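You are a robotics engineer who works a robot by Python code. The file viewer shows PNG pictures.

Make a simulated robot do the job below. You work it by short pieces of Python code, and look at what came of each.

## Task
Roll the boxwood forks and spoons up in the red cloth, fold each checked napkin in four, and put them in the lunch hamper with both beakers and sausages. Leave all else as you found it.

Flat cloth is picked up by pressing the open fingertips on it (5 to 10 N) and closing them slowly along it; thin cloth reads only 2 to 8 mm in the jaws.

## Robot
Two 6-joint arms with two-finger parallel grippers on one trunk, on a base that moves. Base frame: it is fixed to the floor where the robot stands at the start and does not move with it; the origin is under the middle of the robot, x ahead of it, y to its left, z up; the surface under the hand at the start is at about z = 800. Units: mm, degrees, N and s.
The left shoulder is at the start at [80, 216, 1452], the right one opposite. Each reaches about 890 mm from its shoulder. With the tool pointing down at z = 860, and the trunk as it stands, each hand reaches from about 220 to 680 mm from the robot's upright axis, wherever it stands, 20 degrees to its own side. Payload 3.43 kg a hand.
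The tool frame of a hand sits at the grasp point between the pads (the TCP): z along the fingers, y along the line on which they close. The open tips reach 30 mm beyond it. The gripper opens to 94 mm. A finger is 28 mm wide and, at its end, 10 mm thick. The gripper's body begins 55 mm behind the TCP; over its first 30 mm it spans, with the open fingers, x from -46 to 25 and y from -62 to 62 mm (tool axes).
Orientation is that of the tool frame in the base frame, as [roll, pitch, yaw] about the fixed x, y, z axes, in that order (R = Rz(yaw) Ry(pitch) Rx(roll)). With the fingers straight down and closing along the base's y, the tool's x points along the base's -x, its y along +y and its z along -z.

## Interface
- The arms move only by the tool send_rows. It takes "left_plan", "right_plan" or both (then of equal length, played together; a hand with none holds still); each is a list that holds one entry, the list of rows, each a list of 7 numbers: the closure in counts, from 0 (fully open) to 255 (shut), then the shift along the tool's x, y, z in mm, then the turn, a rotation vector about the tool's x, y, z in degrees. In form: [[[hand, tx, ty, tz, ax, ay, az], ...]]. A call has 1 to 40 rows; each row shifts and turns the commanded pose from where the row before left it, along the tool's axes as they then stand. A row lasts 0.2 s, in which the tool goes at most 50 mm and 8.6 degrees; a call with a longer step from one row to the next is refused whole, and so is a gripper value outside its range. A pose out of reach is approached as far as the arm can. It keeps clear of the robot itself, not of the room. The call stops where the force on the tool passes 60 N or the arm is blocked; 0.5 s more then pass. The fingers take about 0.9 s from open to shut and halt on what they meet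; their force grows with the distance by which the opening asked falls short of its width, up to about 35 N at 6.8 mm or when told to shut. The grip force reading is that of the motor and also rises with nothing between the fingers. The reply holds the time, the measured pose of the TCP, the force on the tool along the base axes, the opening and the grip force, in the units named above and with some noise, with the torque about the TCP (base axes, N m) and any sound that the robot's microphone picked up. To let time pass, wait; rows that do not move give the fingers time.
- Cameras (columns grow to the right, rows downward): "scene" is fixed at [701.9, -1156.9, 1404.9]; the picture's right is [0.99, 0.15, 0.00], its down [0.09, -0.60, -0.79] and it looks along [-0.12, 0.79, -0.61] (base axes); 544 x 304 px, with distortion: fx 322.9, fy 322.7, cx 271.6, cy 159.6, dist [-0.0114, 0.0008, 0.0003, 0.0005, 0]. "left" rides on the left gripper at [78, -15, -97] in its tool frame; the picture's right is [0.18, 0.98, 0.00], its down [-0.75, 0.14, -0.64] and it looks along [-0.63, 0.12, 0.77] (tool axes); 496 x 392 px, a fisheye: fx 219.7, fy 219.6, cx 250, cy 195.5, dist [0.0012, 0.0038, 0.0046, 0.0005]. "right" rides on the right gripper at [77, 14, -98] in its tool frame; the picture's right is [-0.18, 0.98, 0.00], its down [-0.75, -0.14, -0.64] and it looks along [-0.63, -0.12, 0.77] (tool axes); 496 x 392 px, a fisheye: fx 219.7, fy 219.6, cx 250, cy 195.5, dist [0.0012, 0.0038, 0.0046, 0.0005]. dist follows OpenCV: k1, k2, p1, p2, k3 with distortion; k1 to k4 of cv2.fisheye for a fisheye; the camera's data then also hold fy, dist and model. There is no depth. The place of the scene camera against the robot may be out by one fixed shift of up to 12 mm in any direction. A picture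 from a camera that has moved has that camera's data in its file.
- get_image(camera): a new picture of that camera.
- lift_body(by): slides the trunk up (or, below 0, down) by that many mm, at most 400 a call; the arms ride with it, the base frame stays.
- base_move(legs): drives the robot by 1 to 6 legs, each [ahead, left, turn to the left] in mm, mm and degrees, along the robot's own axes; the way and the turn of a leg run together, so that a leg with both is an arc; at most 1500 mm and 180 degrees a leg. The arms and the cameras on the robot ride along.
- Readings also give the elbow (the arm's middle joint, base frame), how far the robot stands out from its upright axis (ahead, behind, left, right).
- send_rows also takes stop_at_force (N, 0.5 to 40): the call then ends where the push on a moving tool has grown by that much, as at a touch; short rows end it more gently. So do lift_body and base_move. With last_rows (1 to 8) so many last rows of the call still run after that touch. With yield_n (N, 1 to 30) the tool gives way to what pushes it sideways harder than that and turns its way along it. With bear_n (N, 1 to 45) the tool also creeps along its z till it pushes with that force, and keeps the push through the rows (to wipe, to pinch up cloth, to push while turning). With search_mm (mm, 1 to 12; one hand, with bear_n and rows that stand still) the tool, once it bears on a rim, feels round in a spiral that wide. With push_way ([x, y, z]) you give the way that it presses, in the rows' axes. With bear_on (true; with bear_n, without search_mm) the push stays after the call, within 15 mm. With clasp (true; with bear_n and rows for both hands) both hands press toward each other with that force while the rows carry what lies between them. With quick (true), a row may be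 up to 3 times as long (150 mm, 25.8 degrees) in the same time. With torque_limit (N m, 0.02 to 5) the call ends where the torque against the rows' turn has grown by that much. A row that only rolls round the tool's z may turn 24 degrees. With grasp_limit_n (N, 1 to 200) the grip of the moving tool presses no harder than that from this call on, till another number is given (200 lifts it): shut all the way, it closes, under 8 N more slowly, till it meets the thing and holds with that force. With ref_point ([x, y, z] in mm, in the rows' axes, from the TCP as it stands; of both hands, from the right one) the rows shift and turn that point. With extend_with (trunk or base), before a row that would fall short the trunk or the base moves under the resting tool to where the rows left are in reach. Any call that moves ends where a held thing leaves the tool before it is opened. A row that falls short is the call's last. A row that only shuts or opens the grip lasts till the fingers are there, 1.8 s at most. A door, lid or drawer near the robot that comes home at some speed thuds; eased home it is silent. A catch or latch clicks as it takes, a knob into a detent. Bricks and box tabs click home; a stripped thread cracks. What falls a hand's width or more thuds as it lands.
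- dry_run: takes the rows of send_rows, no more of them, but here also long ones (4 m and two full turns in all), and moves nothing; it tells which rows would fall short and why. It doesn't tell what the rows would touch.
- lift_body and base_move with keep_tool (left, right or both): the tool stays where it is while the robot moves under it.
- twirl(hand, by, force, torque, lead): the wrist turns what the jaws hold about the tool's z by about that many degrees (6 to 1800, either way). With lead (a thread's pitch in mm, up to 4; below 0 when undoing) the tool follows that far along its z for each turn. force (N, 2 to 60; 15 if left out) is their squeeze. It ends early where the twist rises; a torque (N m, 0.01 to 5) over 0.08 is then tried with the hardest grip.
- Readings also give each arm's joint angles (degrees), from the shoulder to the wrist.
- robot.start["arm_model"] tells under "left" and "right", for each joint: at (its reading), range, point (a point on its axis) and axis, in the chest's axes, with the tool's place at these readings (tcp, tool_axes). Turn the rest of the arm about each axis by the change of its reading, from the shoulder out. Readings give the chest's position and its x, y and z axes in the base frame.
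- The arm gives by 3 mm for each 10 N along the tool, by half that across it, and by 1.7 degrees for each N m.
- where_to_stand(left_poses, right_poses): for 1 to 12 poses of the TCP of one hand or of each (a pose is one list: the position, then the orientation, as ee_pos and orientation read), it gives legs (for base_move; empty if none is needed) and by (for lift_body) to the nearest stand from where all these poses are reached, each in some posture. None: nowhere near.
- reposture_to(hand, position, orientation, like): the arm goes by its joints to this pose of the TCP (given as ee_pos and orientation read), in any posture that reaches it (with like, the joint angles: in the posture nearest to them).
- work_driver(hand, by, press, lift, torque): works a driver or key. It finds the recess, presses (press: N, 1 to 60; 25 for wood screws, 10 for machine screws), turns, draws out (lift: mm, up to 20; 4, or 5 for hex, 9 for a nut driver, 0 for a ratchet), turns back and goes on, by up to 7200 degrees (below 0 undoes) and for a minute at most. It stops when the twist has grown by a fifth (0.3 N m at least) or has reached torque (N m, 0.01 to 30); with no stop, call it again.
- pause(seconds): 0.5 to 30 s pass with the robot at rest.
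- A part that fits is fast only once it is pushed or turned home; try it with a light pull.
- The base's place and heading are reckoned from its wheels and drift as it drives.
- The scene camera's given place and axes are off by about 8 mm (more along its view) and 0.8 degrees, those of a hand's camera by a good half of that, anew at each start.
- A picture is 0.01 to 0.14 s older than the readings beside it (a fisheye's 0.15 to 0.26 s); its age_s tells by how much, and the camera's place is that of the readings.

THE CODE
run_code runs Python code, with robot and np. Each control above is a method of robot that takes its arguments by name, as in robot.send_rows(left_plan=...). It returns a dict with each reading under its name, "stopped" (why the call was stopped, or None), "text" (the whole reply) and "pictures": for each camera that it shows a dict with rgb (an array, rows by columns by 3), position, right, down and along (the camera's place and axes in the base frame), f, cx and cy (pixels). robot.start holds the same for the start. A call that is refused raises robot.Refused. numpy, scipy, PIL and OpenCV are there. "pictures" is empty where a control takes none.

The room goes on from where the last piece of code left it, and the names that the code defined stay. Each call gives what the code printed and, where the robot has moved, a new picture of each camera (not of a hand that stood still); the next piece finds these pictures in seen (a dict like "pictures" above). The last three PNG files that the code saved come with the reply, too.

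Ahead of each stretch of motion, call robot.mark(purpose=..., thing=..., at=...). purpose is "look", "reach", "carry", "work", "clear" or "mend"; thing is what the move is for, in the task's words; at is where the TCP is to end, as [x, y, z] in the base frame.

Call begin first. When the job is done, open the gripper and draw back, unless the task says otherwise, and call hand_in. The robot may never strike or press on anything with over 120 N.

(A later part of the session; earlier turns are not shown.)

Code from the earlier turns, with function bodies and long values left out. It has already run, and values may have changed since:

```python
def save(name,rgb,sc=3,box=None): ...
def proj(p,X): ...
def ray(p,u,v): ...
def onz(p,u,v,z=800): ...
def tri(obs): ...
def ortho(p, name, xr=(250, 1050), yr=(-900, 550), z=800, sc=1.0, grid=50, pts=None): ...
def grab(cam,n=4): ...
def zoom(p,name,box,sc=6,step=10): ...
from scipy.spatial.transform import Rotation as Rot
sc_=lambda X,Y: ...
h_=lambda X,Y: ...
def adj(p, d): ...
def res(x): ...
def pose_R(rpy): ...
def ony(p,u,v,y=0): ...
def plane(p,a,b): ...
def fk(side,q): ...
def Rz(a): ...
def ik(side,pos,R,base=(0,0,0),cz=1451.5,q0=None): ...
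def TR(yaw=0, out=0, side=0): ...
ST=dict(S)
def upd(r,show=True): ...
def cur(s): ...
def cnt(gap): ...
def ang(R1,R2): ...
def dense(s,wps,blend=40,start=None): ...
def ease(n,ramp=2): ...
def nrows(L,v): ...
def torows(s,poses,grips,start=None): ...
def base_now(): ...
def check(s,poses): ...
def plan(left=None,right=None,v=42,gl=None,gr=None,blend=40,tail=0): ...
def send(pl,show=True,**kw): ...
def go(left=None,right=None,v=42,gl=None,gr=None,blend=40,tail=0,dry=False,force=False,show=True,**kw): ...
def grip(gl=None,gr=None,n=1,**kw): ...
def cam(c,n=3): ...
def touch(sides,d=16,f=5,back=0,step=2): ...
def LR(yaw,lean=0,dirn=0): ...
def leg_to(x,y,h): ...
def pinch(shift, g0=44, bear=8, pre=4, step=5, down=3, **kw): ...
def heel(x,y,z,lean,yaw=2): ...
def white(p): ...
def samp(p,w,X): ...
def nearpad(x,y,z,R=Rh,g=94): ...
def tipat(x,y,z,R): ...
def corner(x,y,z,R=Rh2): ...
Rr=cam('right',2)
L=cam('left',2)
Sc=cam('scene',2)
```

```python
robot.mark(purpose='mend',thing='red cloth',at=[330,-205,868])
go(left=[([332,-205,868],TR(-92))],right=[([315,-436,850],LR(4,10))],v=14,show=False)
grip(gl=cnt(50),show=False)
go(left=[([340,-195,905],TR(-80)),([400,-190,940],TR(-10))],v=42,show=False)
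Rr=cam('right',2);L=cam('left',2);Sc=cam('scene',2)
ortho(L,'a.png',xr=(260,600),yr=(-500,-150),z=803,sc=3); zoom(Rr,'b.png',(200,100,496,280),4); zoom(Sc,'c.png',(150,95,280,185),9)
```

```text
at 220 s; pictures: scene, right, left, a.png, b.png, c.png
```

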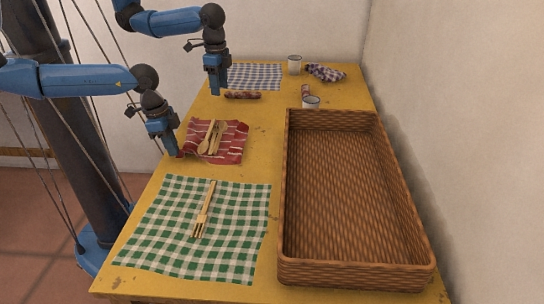

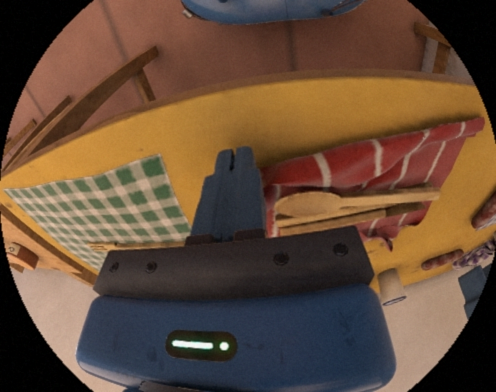

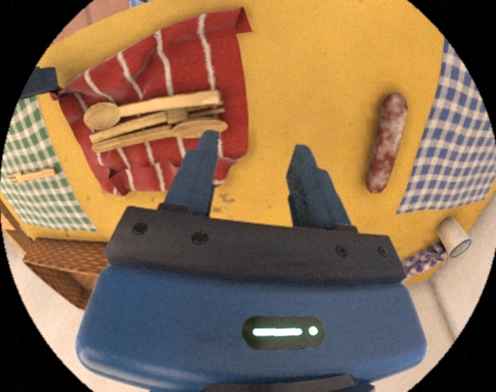

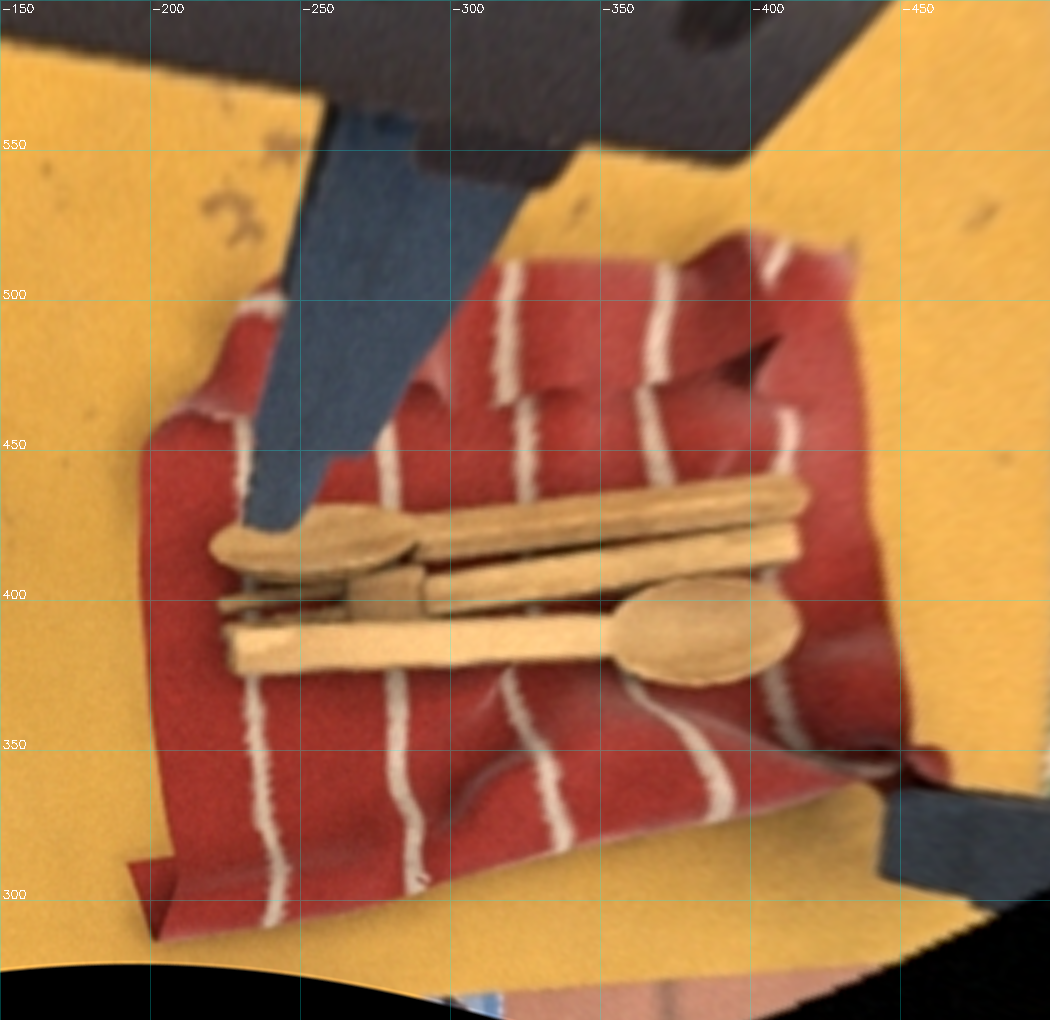

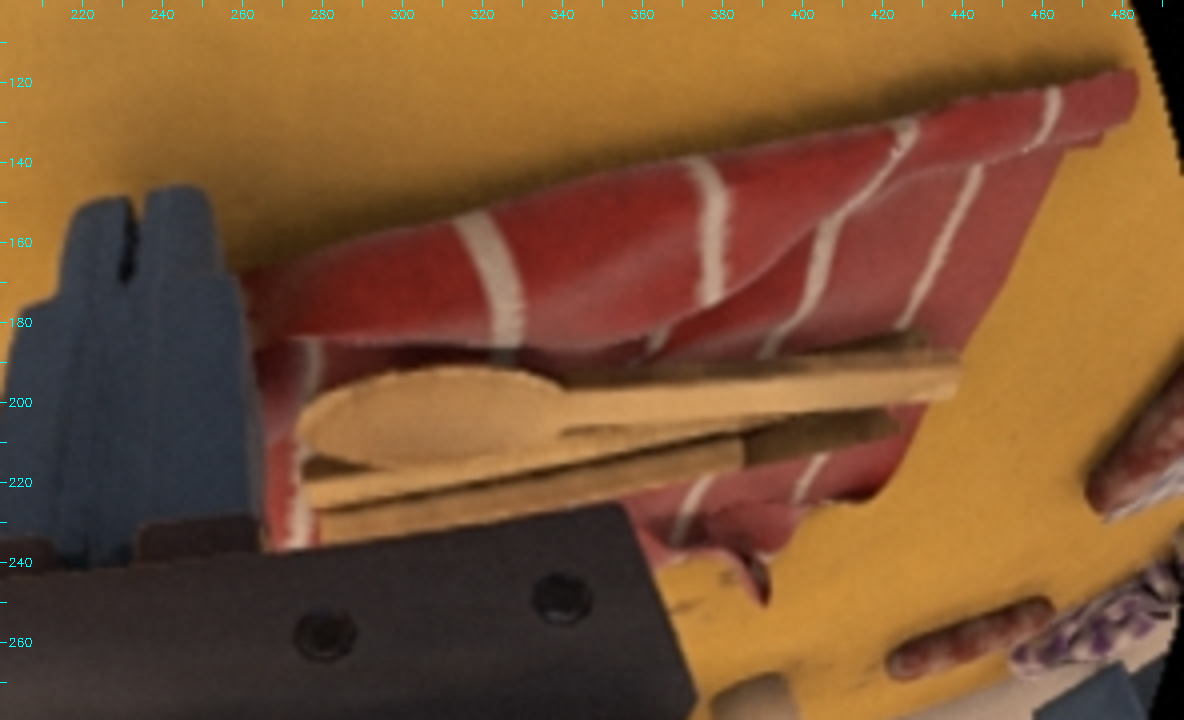

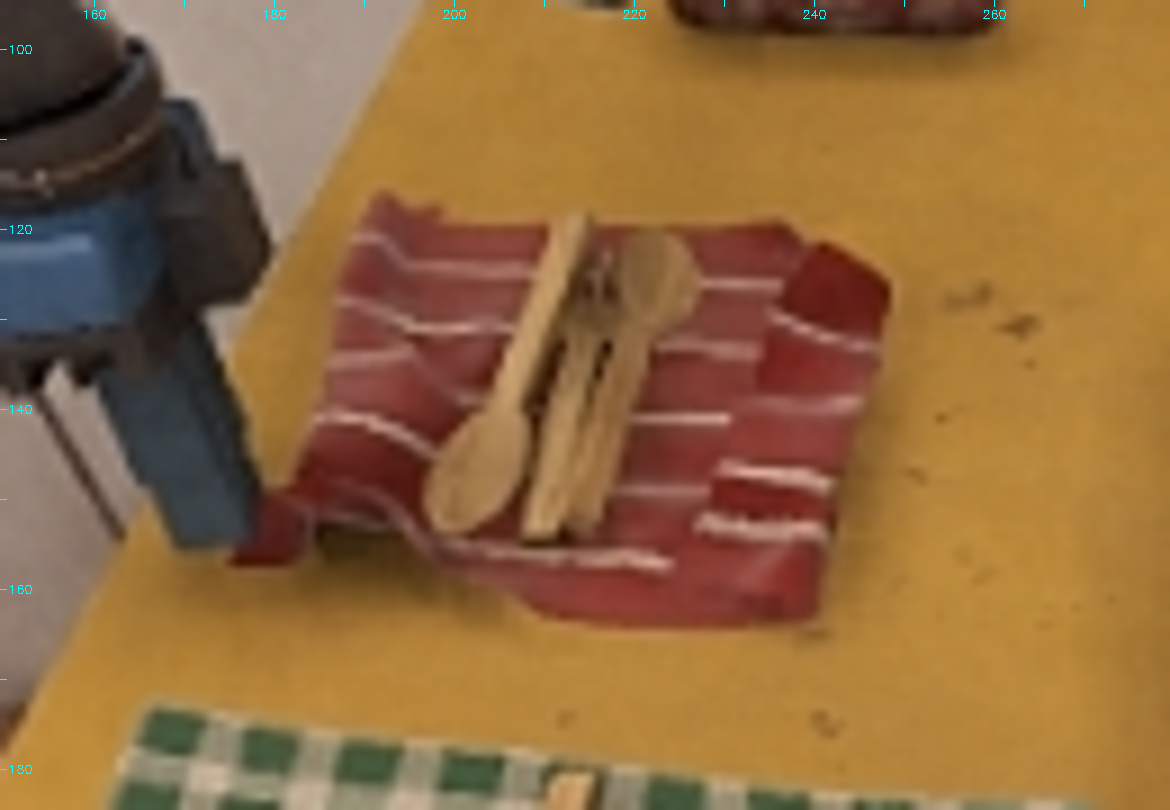

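```python
grip(gr=cnt(40),show=False)
robot.mark(purpose='mend',thing='red cloth',at=[500,-405,890])
go(left=[([470,-220,920],TR(0)),([505,-238,890],TR(3))],right=[([312,-438,890],LR(4,8)),([440,-425,920],TR(4)),([510,-408,890],TR(4))],v=35,gl=cnt(60),gr=lambda u:cnt(40 if u<.3 else 60))
Rr=cam('right',4);L=cam('left',4);Sc=cam('scene',3)
zoom(L,'a.png',(40,0,340,200),4); zoom(Rr,'b.png',(150,0,450,200),4); zoom(Sc,'c.png',(150,95,280,185),9)
```

```text
t 223.2 stopped None
  left [505.3, -237.6, 889.3] [-179.9, -0.4, -176.8] F [0.0, -1.3, 1.9] gap 59.8 0.1
  right [510.2, -408.4, 890.5] [180.0, 0.4, -176.2] F [-0.3, -3.2, 0.0] gap 60.2 0.0
  > left joints allow a turn about the tool's z of: [190.0, -150.0]
  > right joints allow a turn about the tool's z of: [150.0, -180.0]
at 223 s; pictures: scene, right, left, a.png, b.png, c.png
```

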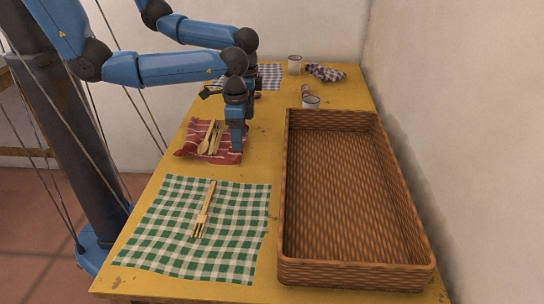

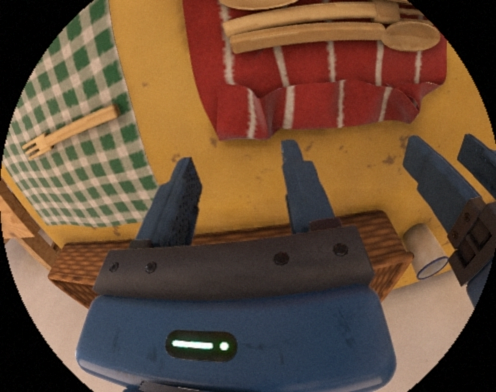

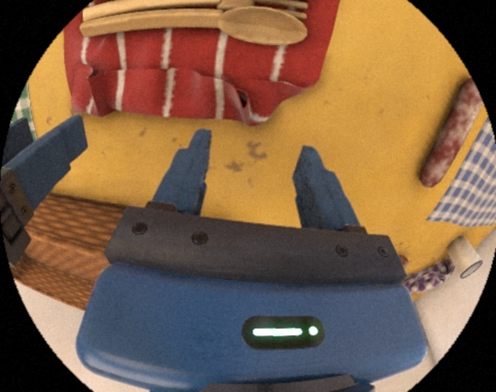

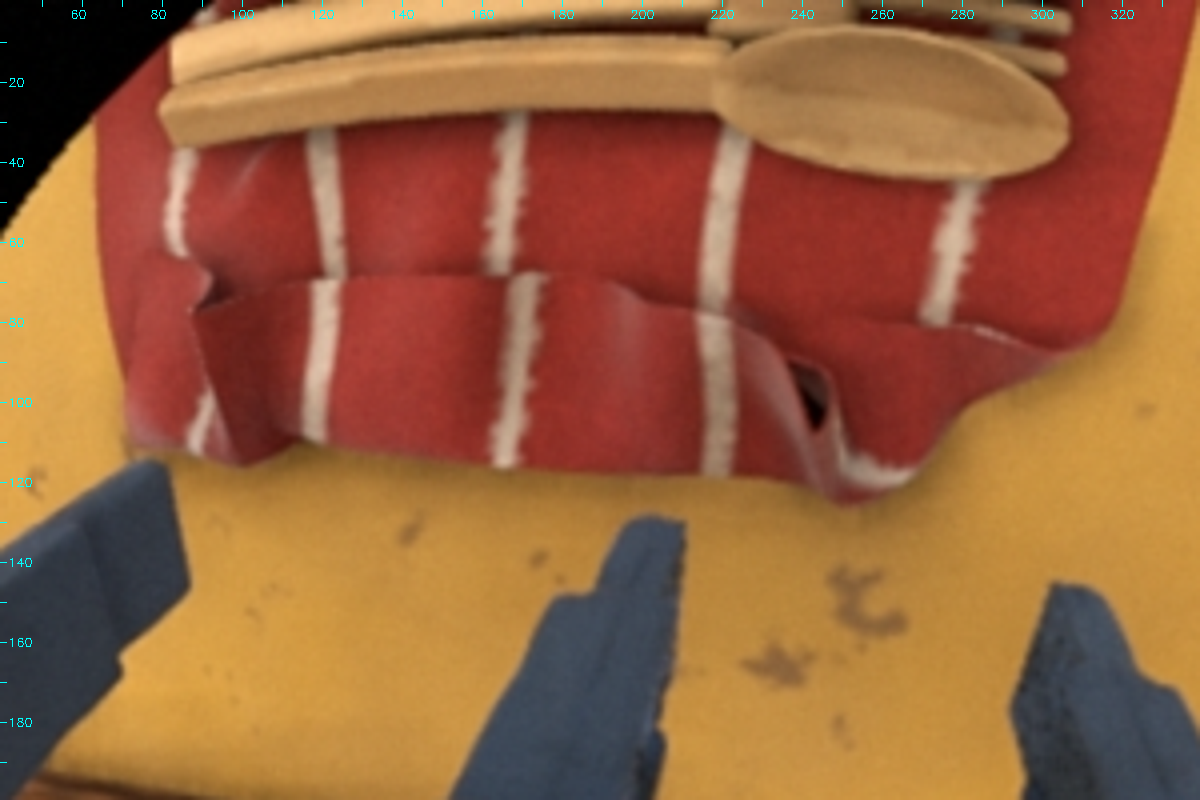

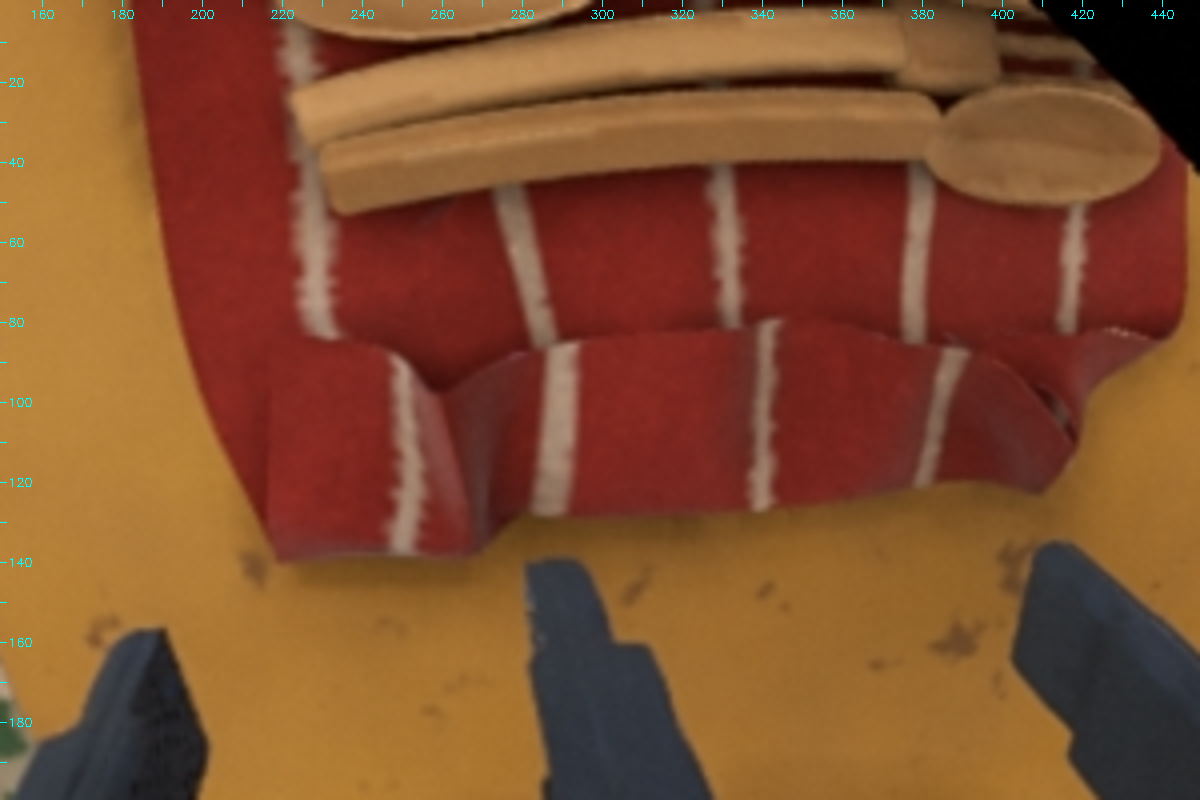

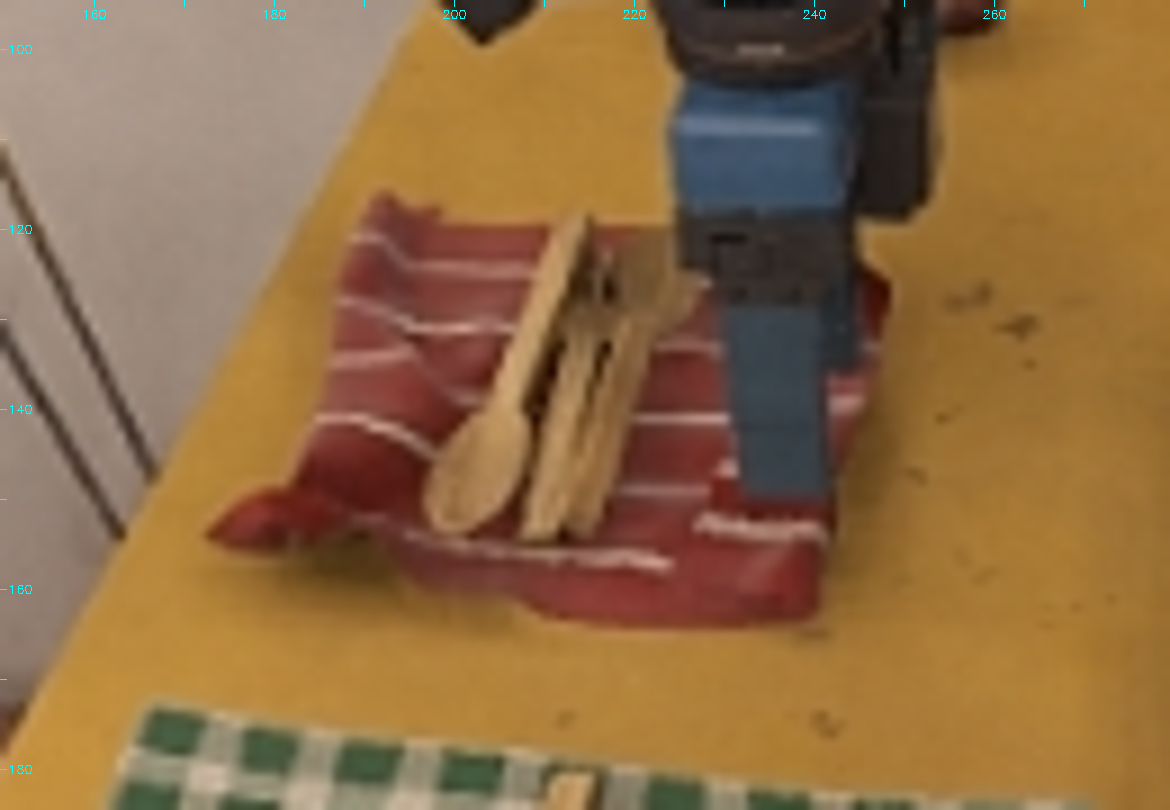

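```python
for n,a,b in [('R apex',(87,77),(260,97)),('R back',(99,115),(269,137)),('L apex',(243,106),(416,106)),('L back',(251,124),(410,122)),('s2 edge',(218,78),(388,87)),('s4 edge',(121,69),(290,85)),('Lcorner',(305,88),(438,85))]:
    X,e=tri([(L,*a),(Rr,*b)]); print(n,X.round(0),e[0])
ortho(L,'a.png',xr=(430,550),yr=(-450,-180),z=812,sc=4,grid=20);ortho(Rr,'b.png',xr=(430,550),yr=(-450,-180),z=812,sc=4,grid=20)
```

```text
R apex [ 472. -391.  825.] [-0.2  1.2]
R back [ 511. -386.  816.] [-0.2  1.1]
L apex [ 478. -253.  831.] [ 0.  -0.2]
L back [ 499. -243.  814.] [-0.5  1.7]
s2 edge [ 466. -277.  815.] [-0.5  1.7]
s4 edge [ 468. -365.  808.] [-0.2  1.1]
Lcorner [ 458. -207.  807.] [-0.7  1.9]
at 223 s; pictures: a.png, b.png
```

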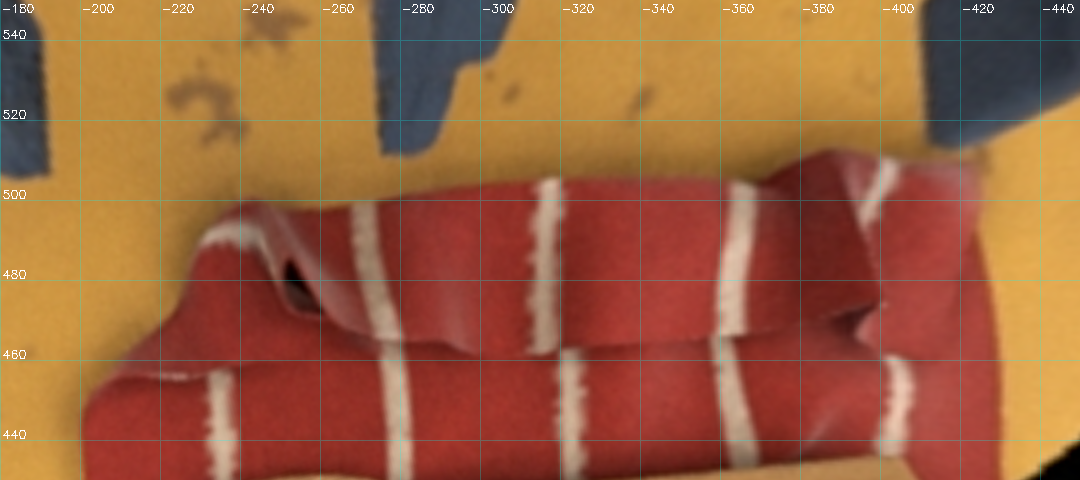

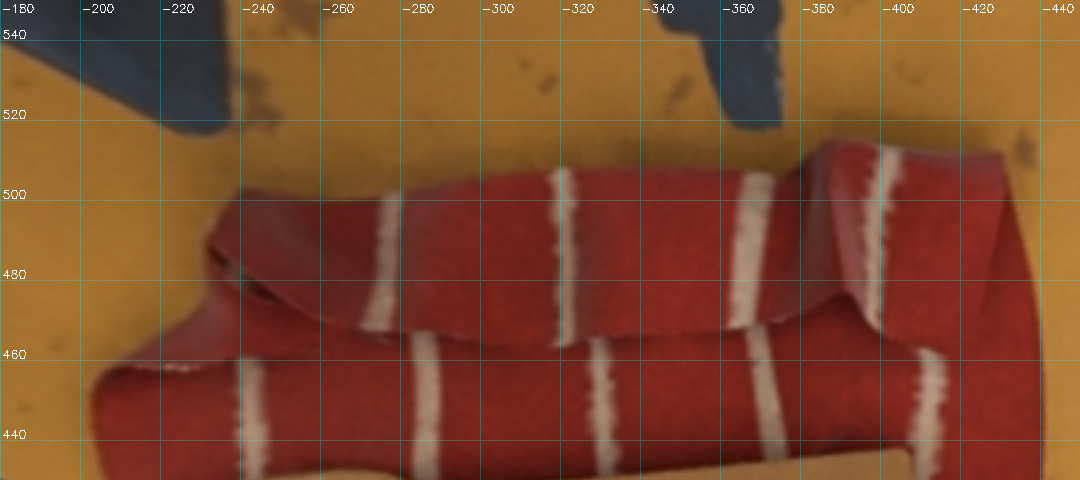

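```python
robot.mark(purpose='mend',thing='red cloth',at=[478,-252,842])
def LL(yaw,lean,side): return Rot.from_euler('x',side,degrees=True).as_matrix()@LR(yaw,lean,yaw)
Rl=LL(8,15,-5);Rr_=LL(3,15,5)
go(left=[tipat(480,-250,845,Rl),tipat(482,-252,814,Rl)],right=[tipat(476,-393,845,Rr_),tipat(477,-391,811,Rr_)],gl=cnt(36),gr=cnt(36),v=20,tail=1,show=False)
r=grip(gl=255,gr=255,grasp_limit_n=200)
if min(ST['left_finger_gap'],ST['right_finger_gap'])>0.8:
    robot.mark(purpose='mend',thing='red cloth',at=[545,-250,860])
    go(left=[tipat(503,-251,842,LL(5,-5,-5)),tipat(545,-246,836,LL(3,-28,-5))],right=[tipat(500,-392,842,LL(3,-5,5)),tipat(548,-394,836,LL(3,-28,5))],v=16,force=False)
Rr=cam('right',2);L=cam('left',2);Sc=cam('scene',2)
zoom(L,'a.png',(0,0,380,240),3); zoom(Rr,'b.png',(120,0,496,240),3); zoom(Sc,'c.png',(160,95,290,185),9)
```

```text
t 226.6 stopped None
  left [474.9, -250.8, 842.9] [-175.0, 14.2, -170.5] F [0.3, -0.9, 1.6] gap 1.9 34.6
  right [468.1, -394.2, 840.1] [174.7, 15.0, -178.2] F [-1.7, -2.2, 1.1] gap 1.9 35.2
  > left joints allow a turn about the tool's z of: [200.0, -140.0]
  > right joints allow a turn about the tool's z of: [150.0, -190.0]
ik left worst 21.3 [-15.3  41.1   0.   23.   11.2 -86.3  11.2] elbow z 1116.0 rows 17
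ik right worst 10.7 [-10.6  40.4   0.   23.    9.3 -87.9   7.4] elbow z 1114.0 rows 17
Traceback (most recent call last):
  File "code79", line 9, in <module>
    go(left=[tipat(503,-251,842,LL(5,-5,-5)),tipat(545,-246,836,LL(3,-28,-5))],right=[tipat(500,-392,842,LL(3,-5,5)),tipat(548,-394,836,LL(3,-28,5))],v=16,force=False)
    ~~^^^^^^^^^^^^^^^^^^^^^^^^^^^^^^^^^^^^^^^^^^^^^^^^^^^^^^^^^^^^^^^^^^^^^^^^^^^^^^^^^^^^^^^^^^^^^^^^^^^^^^^^^^^^^^^^^^^^^^^^^^^^^^^^^^^^^^^^^^^^^^^^^^^^^^^^^^^^^^^^^
  File "code8", line 77, in go
    if bad and not force: raise Exception('ik trouble')
                          ^^^^^^^^^^^^^^^^^^^^^^^^^^^^^
Exception: ik trouble
at 227 s; pictures: scene, right, left
```

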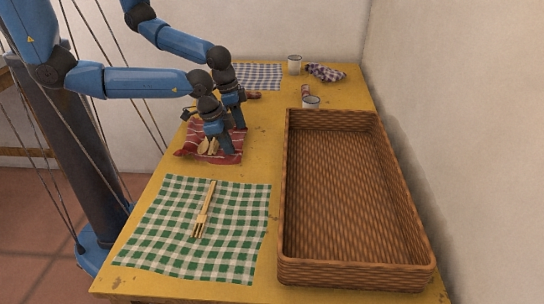

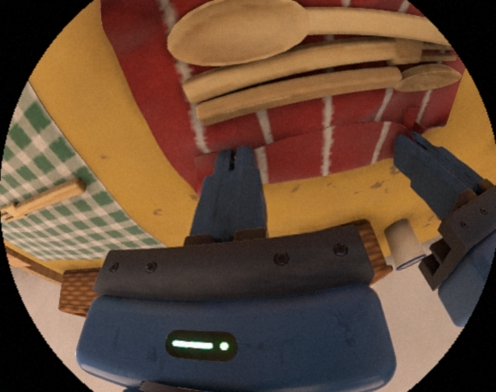

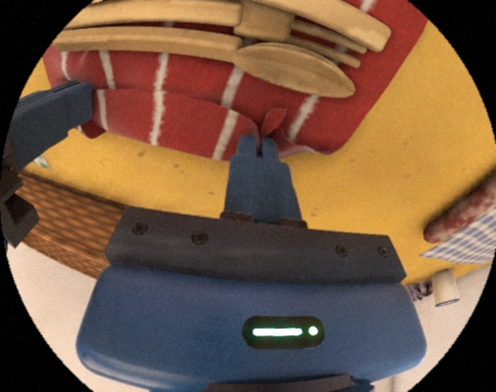

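```python
print(ST['chest position'],ST['robot x, y, heading'])
r=upd(robot.base_move(legs=[[55,0,0]],keep_tool='both'))
robot.mark(purpose='mend',thing='red cloth',at=[558,-250,862])
go(left=[tipat(503,-251,842,LL(5,-5,-5)),tipat(545,-246,836,LL(3,-25,-5))],right=[tipat(500,-392,842,LL(3,-5,5)),tipat(548,-394,836,LL(3,-25,5))],v=18,force=False)
Rr=cam('right',2);L=cam('left',2);Sc=cam('scene',2)
zoom(L,'a.png',(0,0,380,240),3); zoom(Rr,'b.png',(120,0,496,240),3); zoom(Sc,'c.png',(160,95,290,185),9)
```

```text
[34.9, -321.2, 1478.4] [38.6, -325.9, 3.3]
t 228.6 stopped None
  left [472.9, -251.4, 843.5] [-175.0, 14.3, -170.5] F [1.8, -0.7, 0.9] gap 1.9 35.2
  right [467.0, -394.6, 840.4] [174.7, 15.1, -178.2] F [1.5, -0.7, -0.1] gap 1.9 35.2
t 232.0 stopped None
  left [559.6, -246.0, 863.5] [-173.8, -25.1, -179.1] F [2.4, -10.6, -0.4] gap 1.9 35.2
  right [560.8, -392.4, 863.7] [173.6, -24.9, -174.5] F [0.5, 7.8, 1.4] gap 1.9 35.5
  > left joints allow a turn about the tool's z of: [180.0, -150.0]
  > right joints allow a turn about the tool's z of: [160.0, -180.0]
at 232 s; pictures: scene, right, left, a.png, b.png, c.png
```

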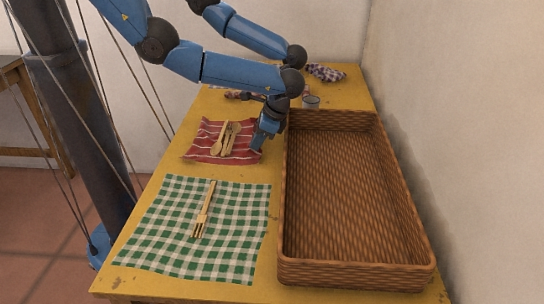

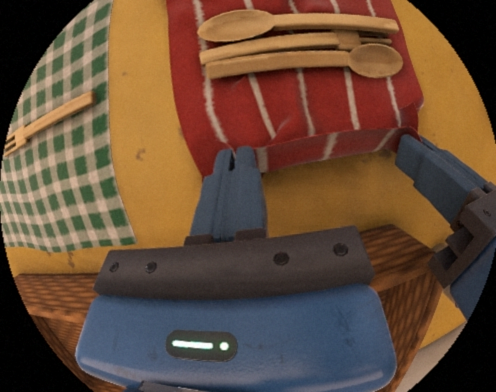

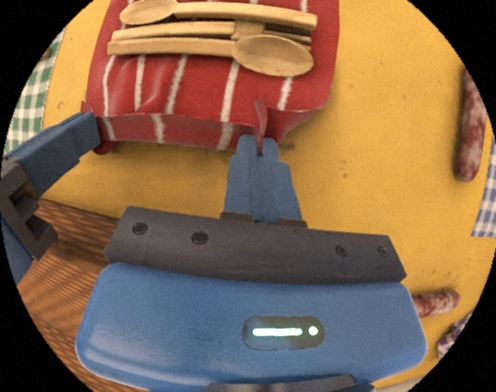

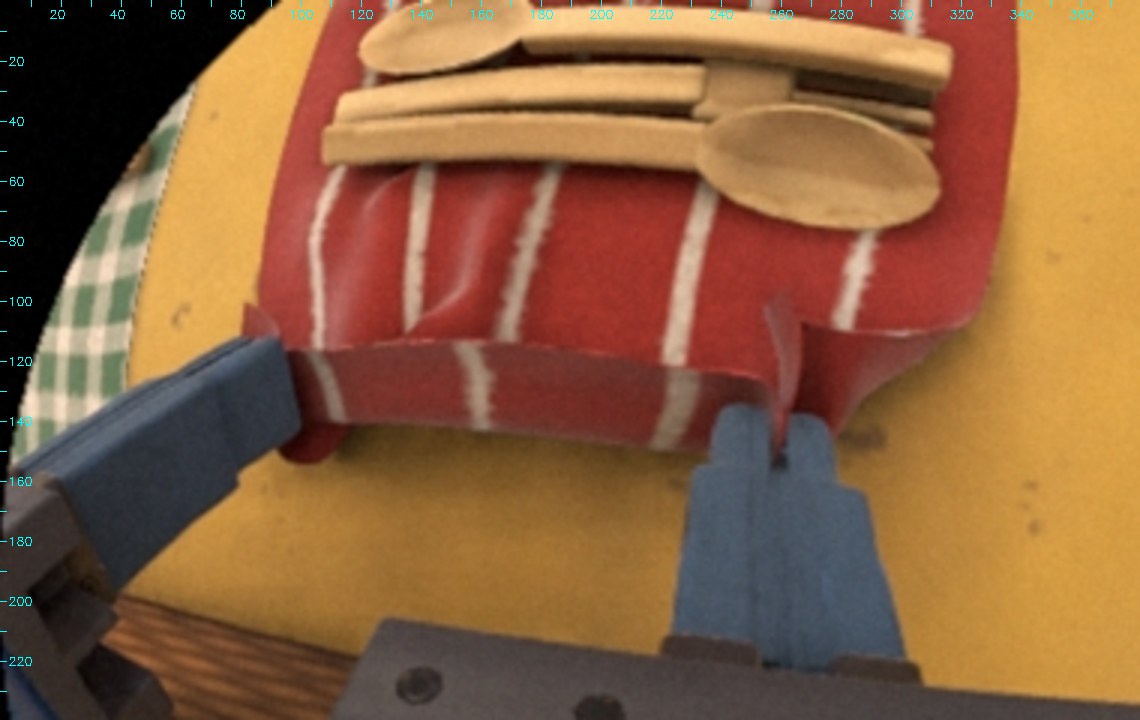

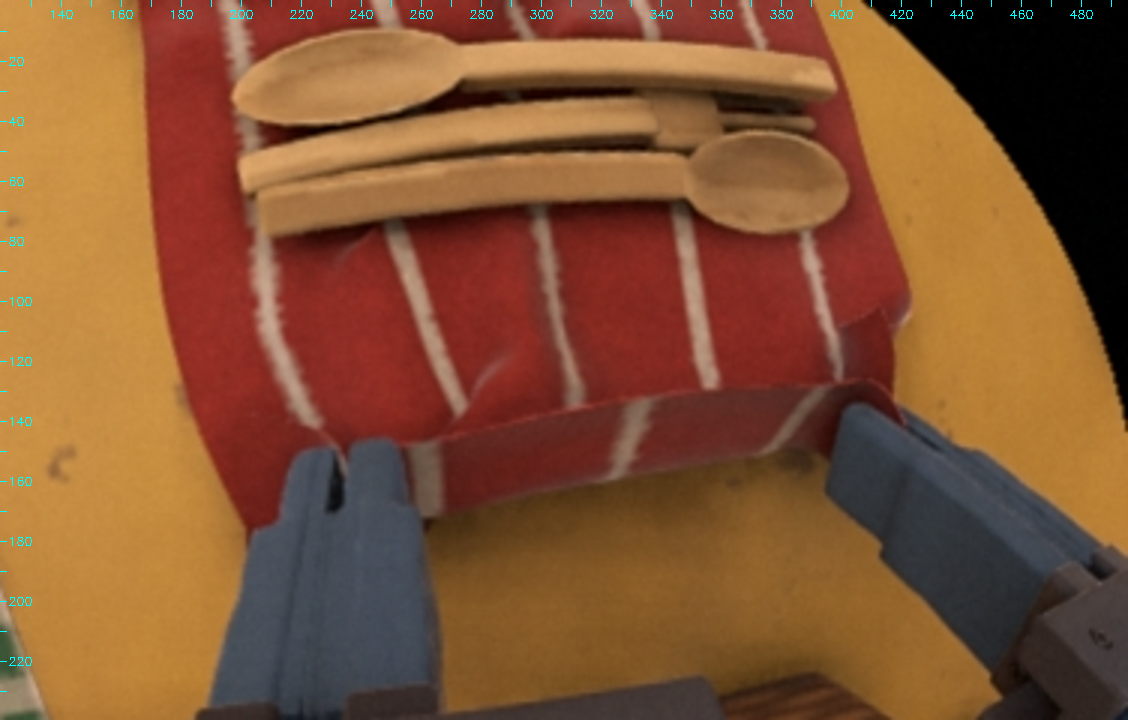

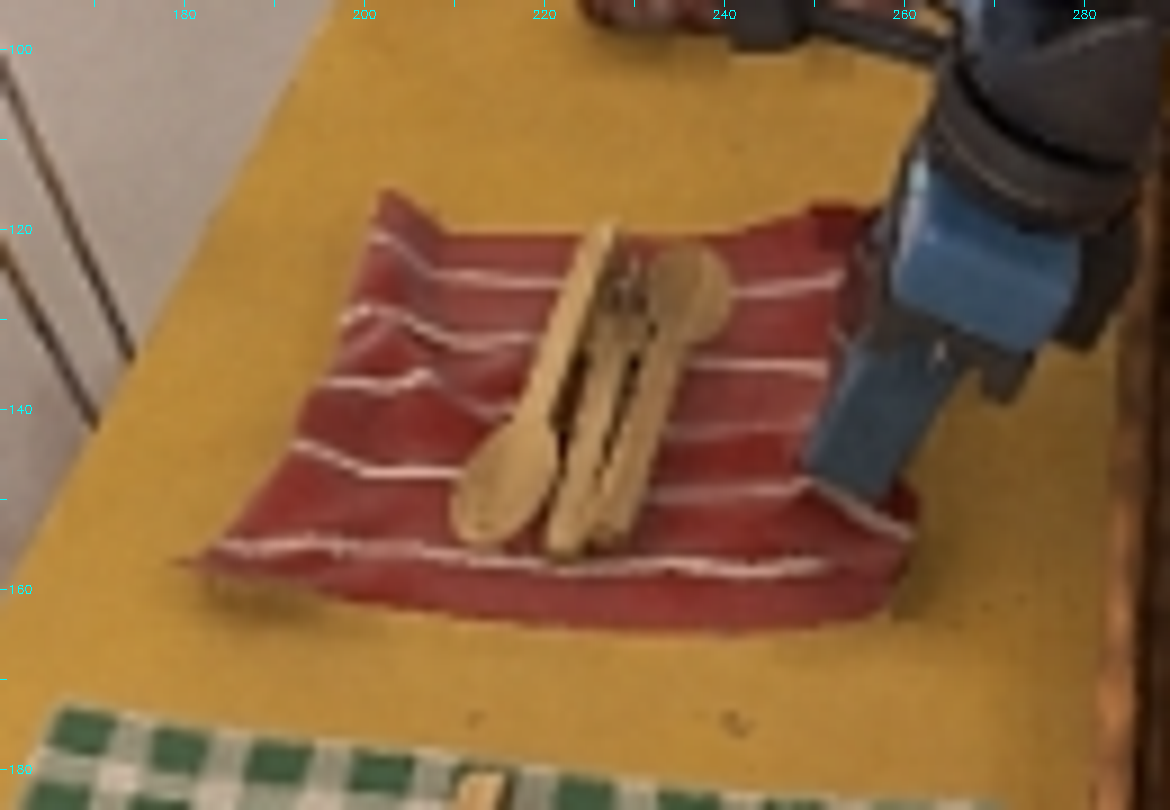

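```python
grip(gl=cnt(14),gr=cnt(14),show=False)
go(left=[tipat(585,-246,830,LL(3,-12,-5)),tipat(592,-235,880,LL(3,0,0))],right=[tipat(590,-394,830,LL(3,-12,5)),tipat(597,-405,880,LL(3,0,0))],v=18,gl=lambda u:cnt(14 if u<.6 else 40),gr=lambda u:cnt(14 if u<.6 else 40),blend=15)
Rr=cam('right',2);L=cam('left',2);Sc=cam('scene',3)
zoom(L,'a.png',(0,0,380,240),3); zoom(Rr,'b.png',(120,0,496,240),3); zoom(Sc,'c.png',(160,95,290,185),9)
```

```text
t 236.7 stopped None
  left [590.0, -231.8, 909.5] [179.2, 0.0, -178.2] F [2.0, -0.9, -0.6] gap 40.0 0.0
  right [596.2, -408.1, 909.1] [-178.8, 0.5, -176.6] F [2.1, -2.3, 0.8] gap 39.7 0.0
  > left joints allow a turn about the tool's z of: [190.0, -150.0]
  > right joints allow a turn about the tool's z of: [150.0, -180.0]
at 237 s; pictures: scene, right, left, a.png, b.png, c.png
```

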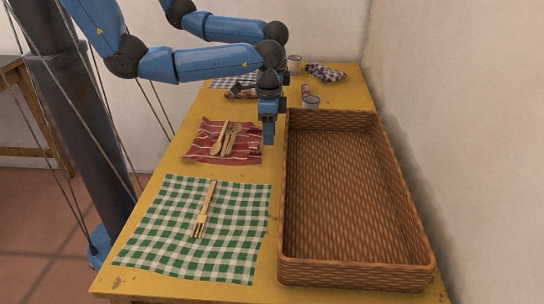

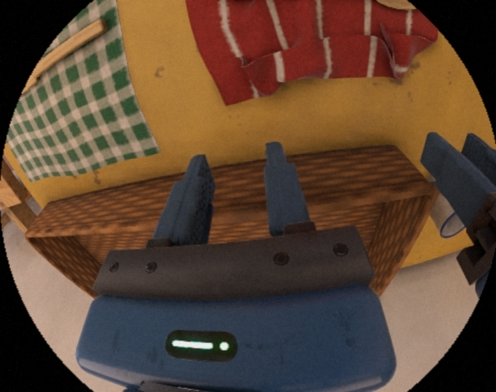

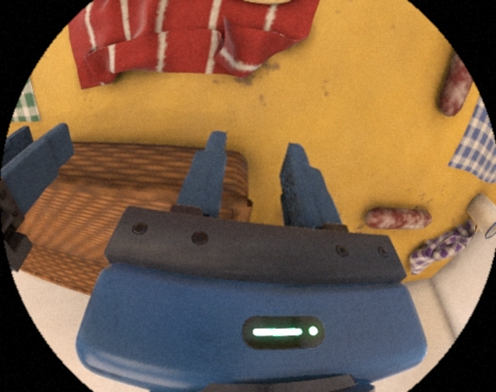

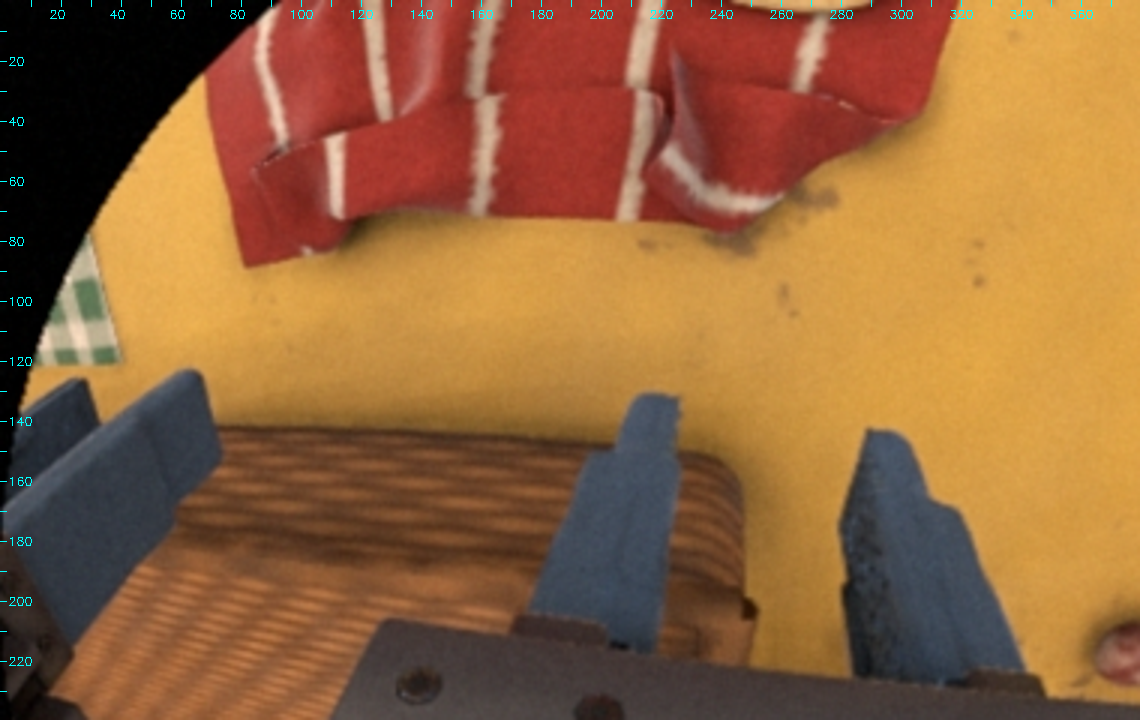

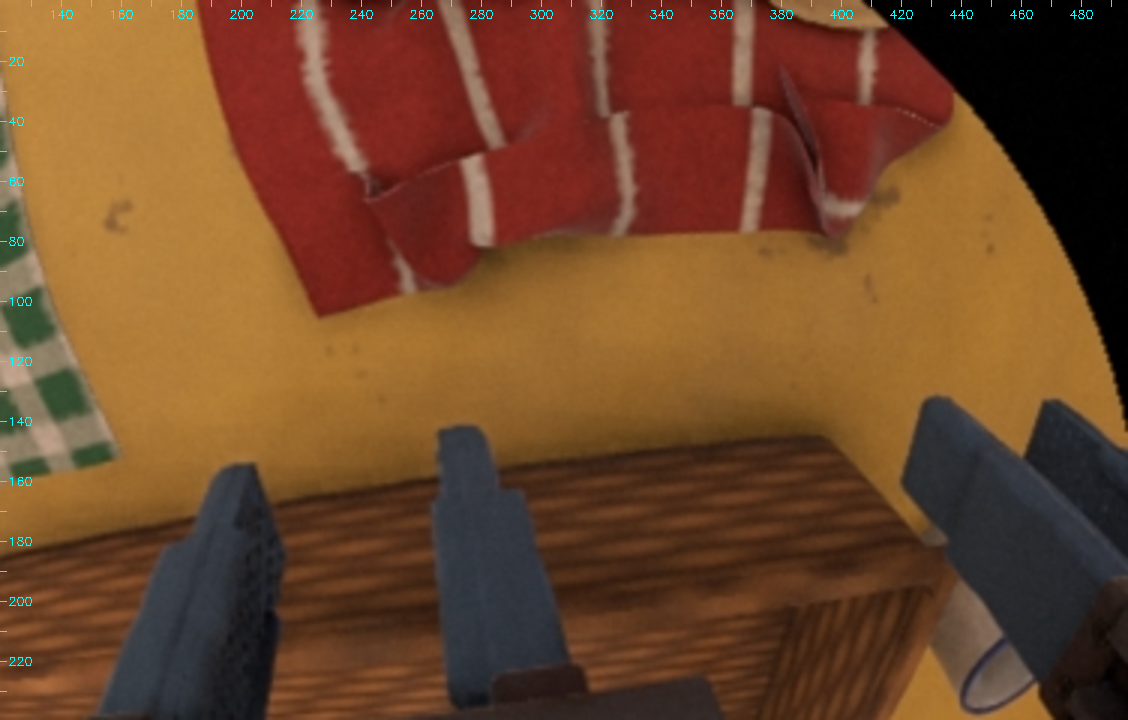

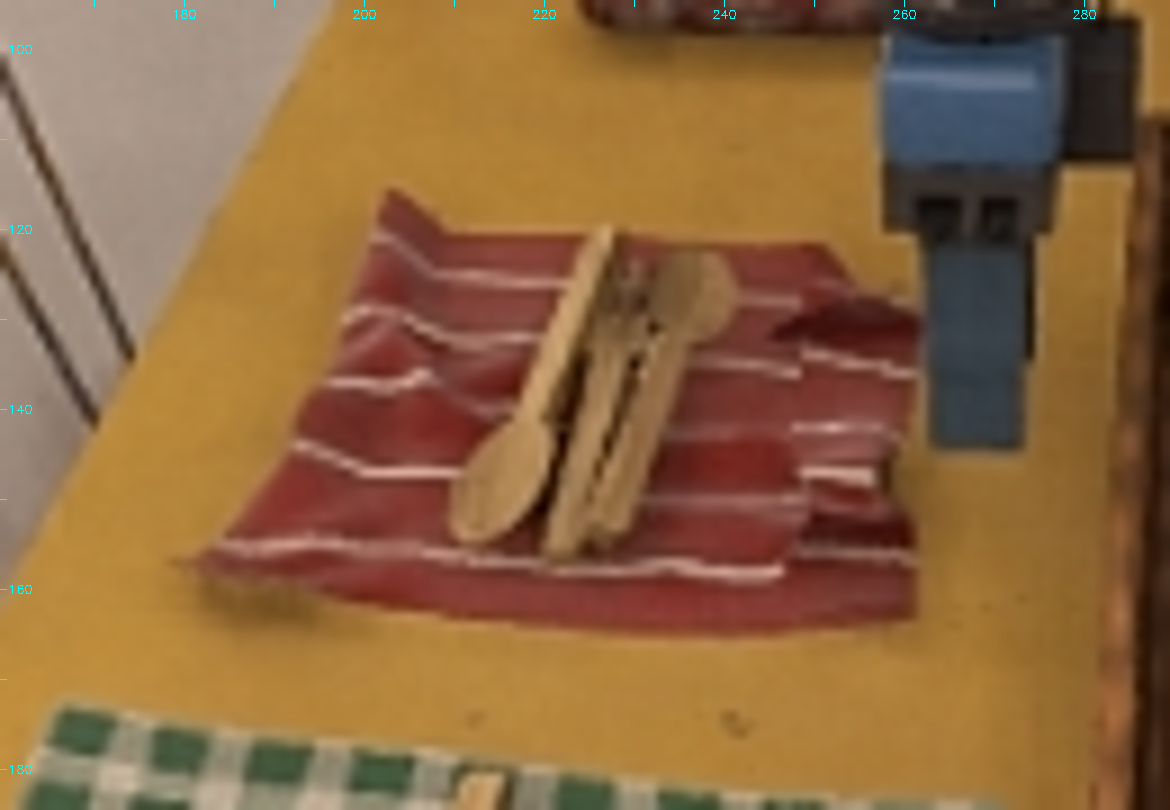

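```python
ps=cam('scene',6); pl=cam('left',4); pr=cam('right',4)
ortho(ps,'o_s.png',(230,700),(-850,-100),803,1.6,50)
ortho(pl,'o_l.png',(280,640),(-520,-120),803,2.4,50)
ortho(pr,'o_r.png',(280,640),(-620,-220),803,2.4,50)
import inspect
print(cur('left'),cur('right'))
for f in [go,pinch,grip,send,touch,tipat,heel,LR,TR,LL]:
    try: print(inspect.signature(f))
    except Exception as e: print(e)
```

```text
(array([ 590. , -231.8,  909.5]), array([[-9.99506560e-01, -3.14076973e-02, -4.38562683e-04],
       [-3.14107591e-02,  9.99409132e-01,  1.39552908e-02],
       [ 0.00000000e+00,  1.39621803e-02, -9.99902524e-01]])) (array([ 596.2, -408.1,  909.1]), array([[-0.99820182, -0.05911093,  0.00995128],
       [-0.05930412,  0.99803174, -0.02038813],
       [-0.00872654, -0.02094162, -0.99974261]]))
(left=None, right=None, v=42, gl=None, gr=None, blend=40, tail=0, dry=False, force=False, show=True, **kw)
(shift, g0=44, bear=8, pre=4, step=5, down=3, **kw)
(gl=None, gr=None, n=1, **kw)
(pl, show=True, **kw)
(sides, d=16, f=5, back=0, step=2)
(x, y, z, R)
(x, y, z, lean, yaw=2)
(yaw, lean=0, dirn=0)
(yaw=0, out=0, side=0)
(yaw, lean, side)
at 237 s; pictures: o_s.png, o_l.png, o_r.png
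```

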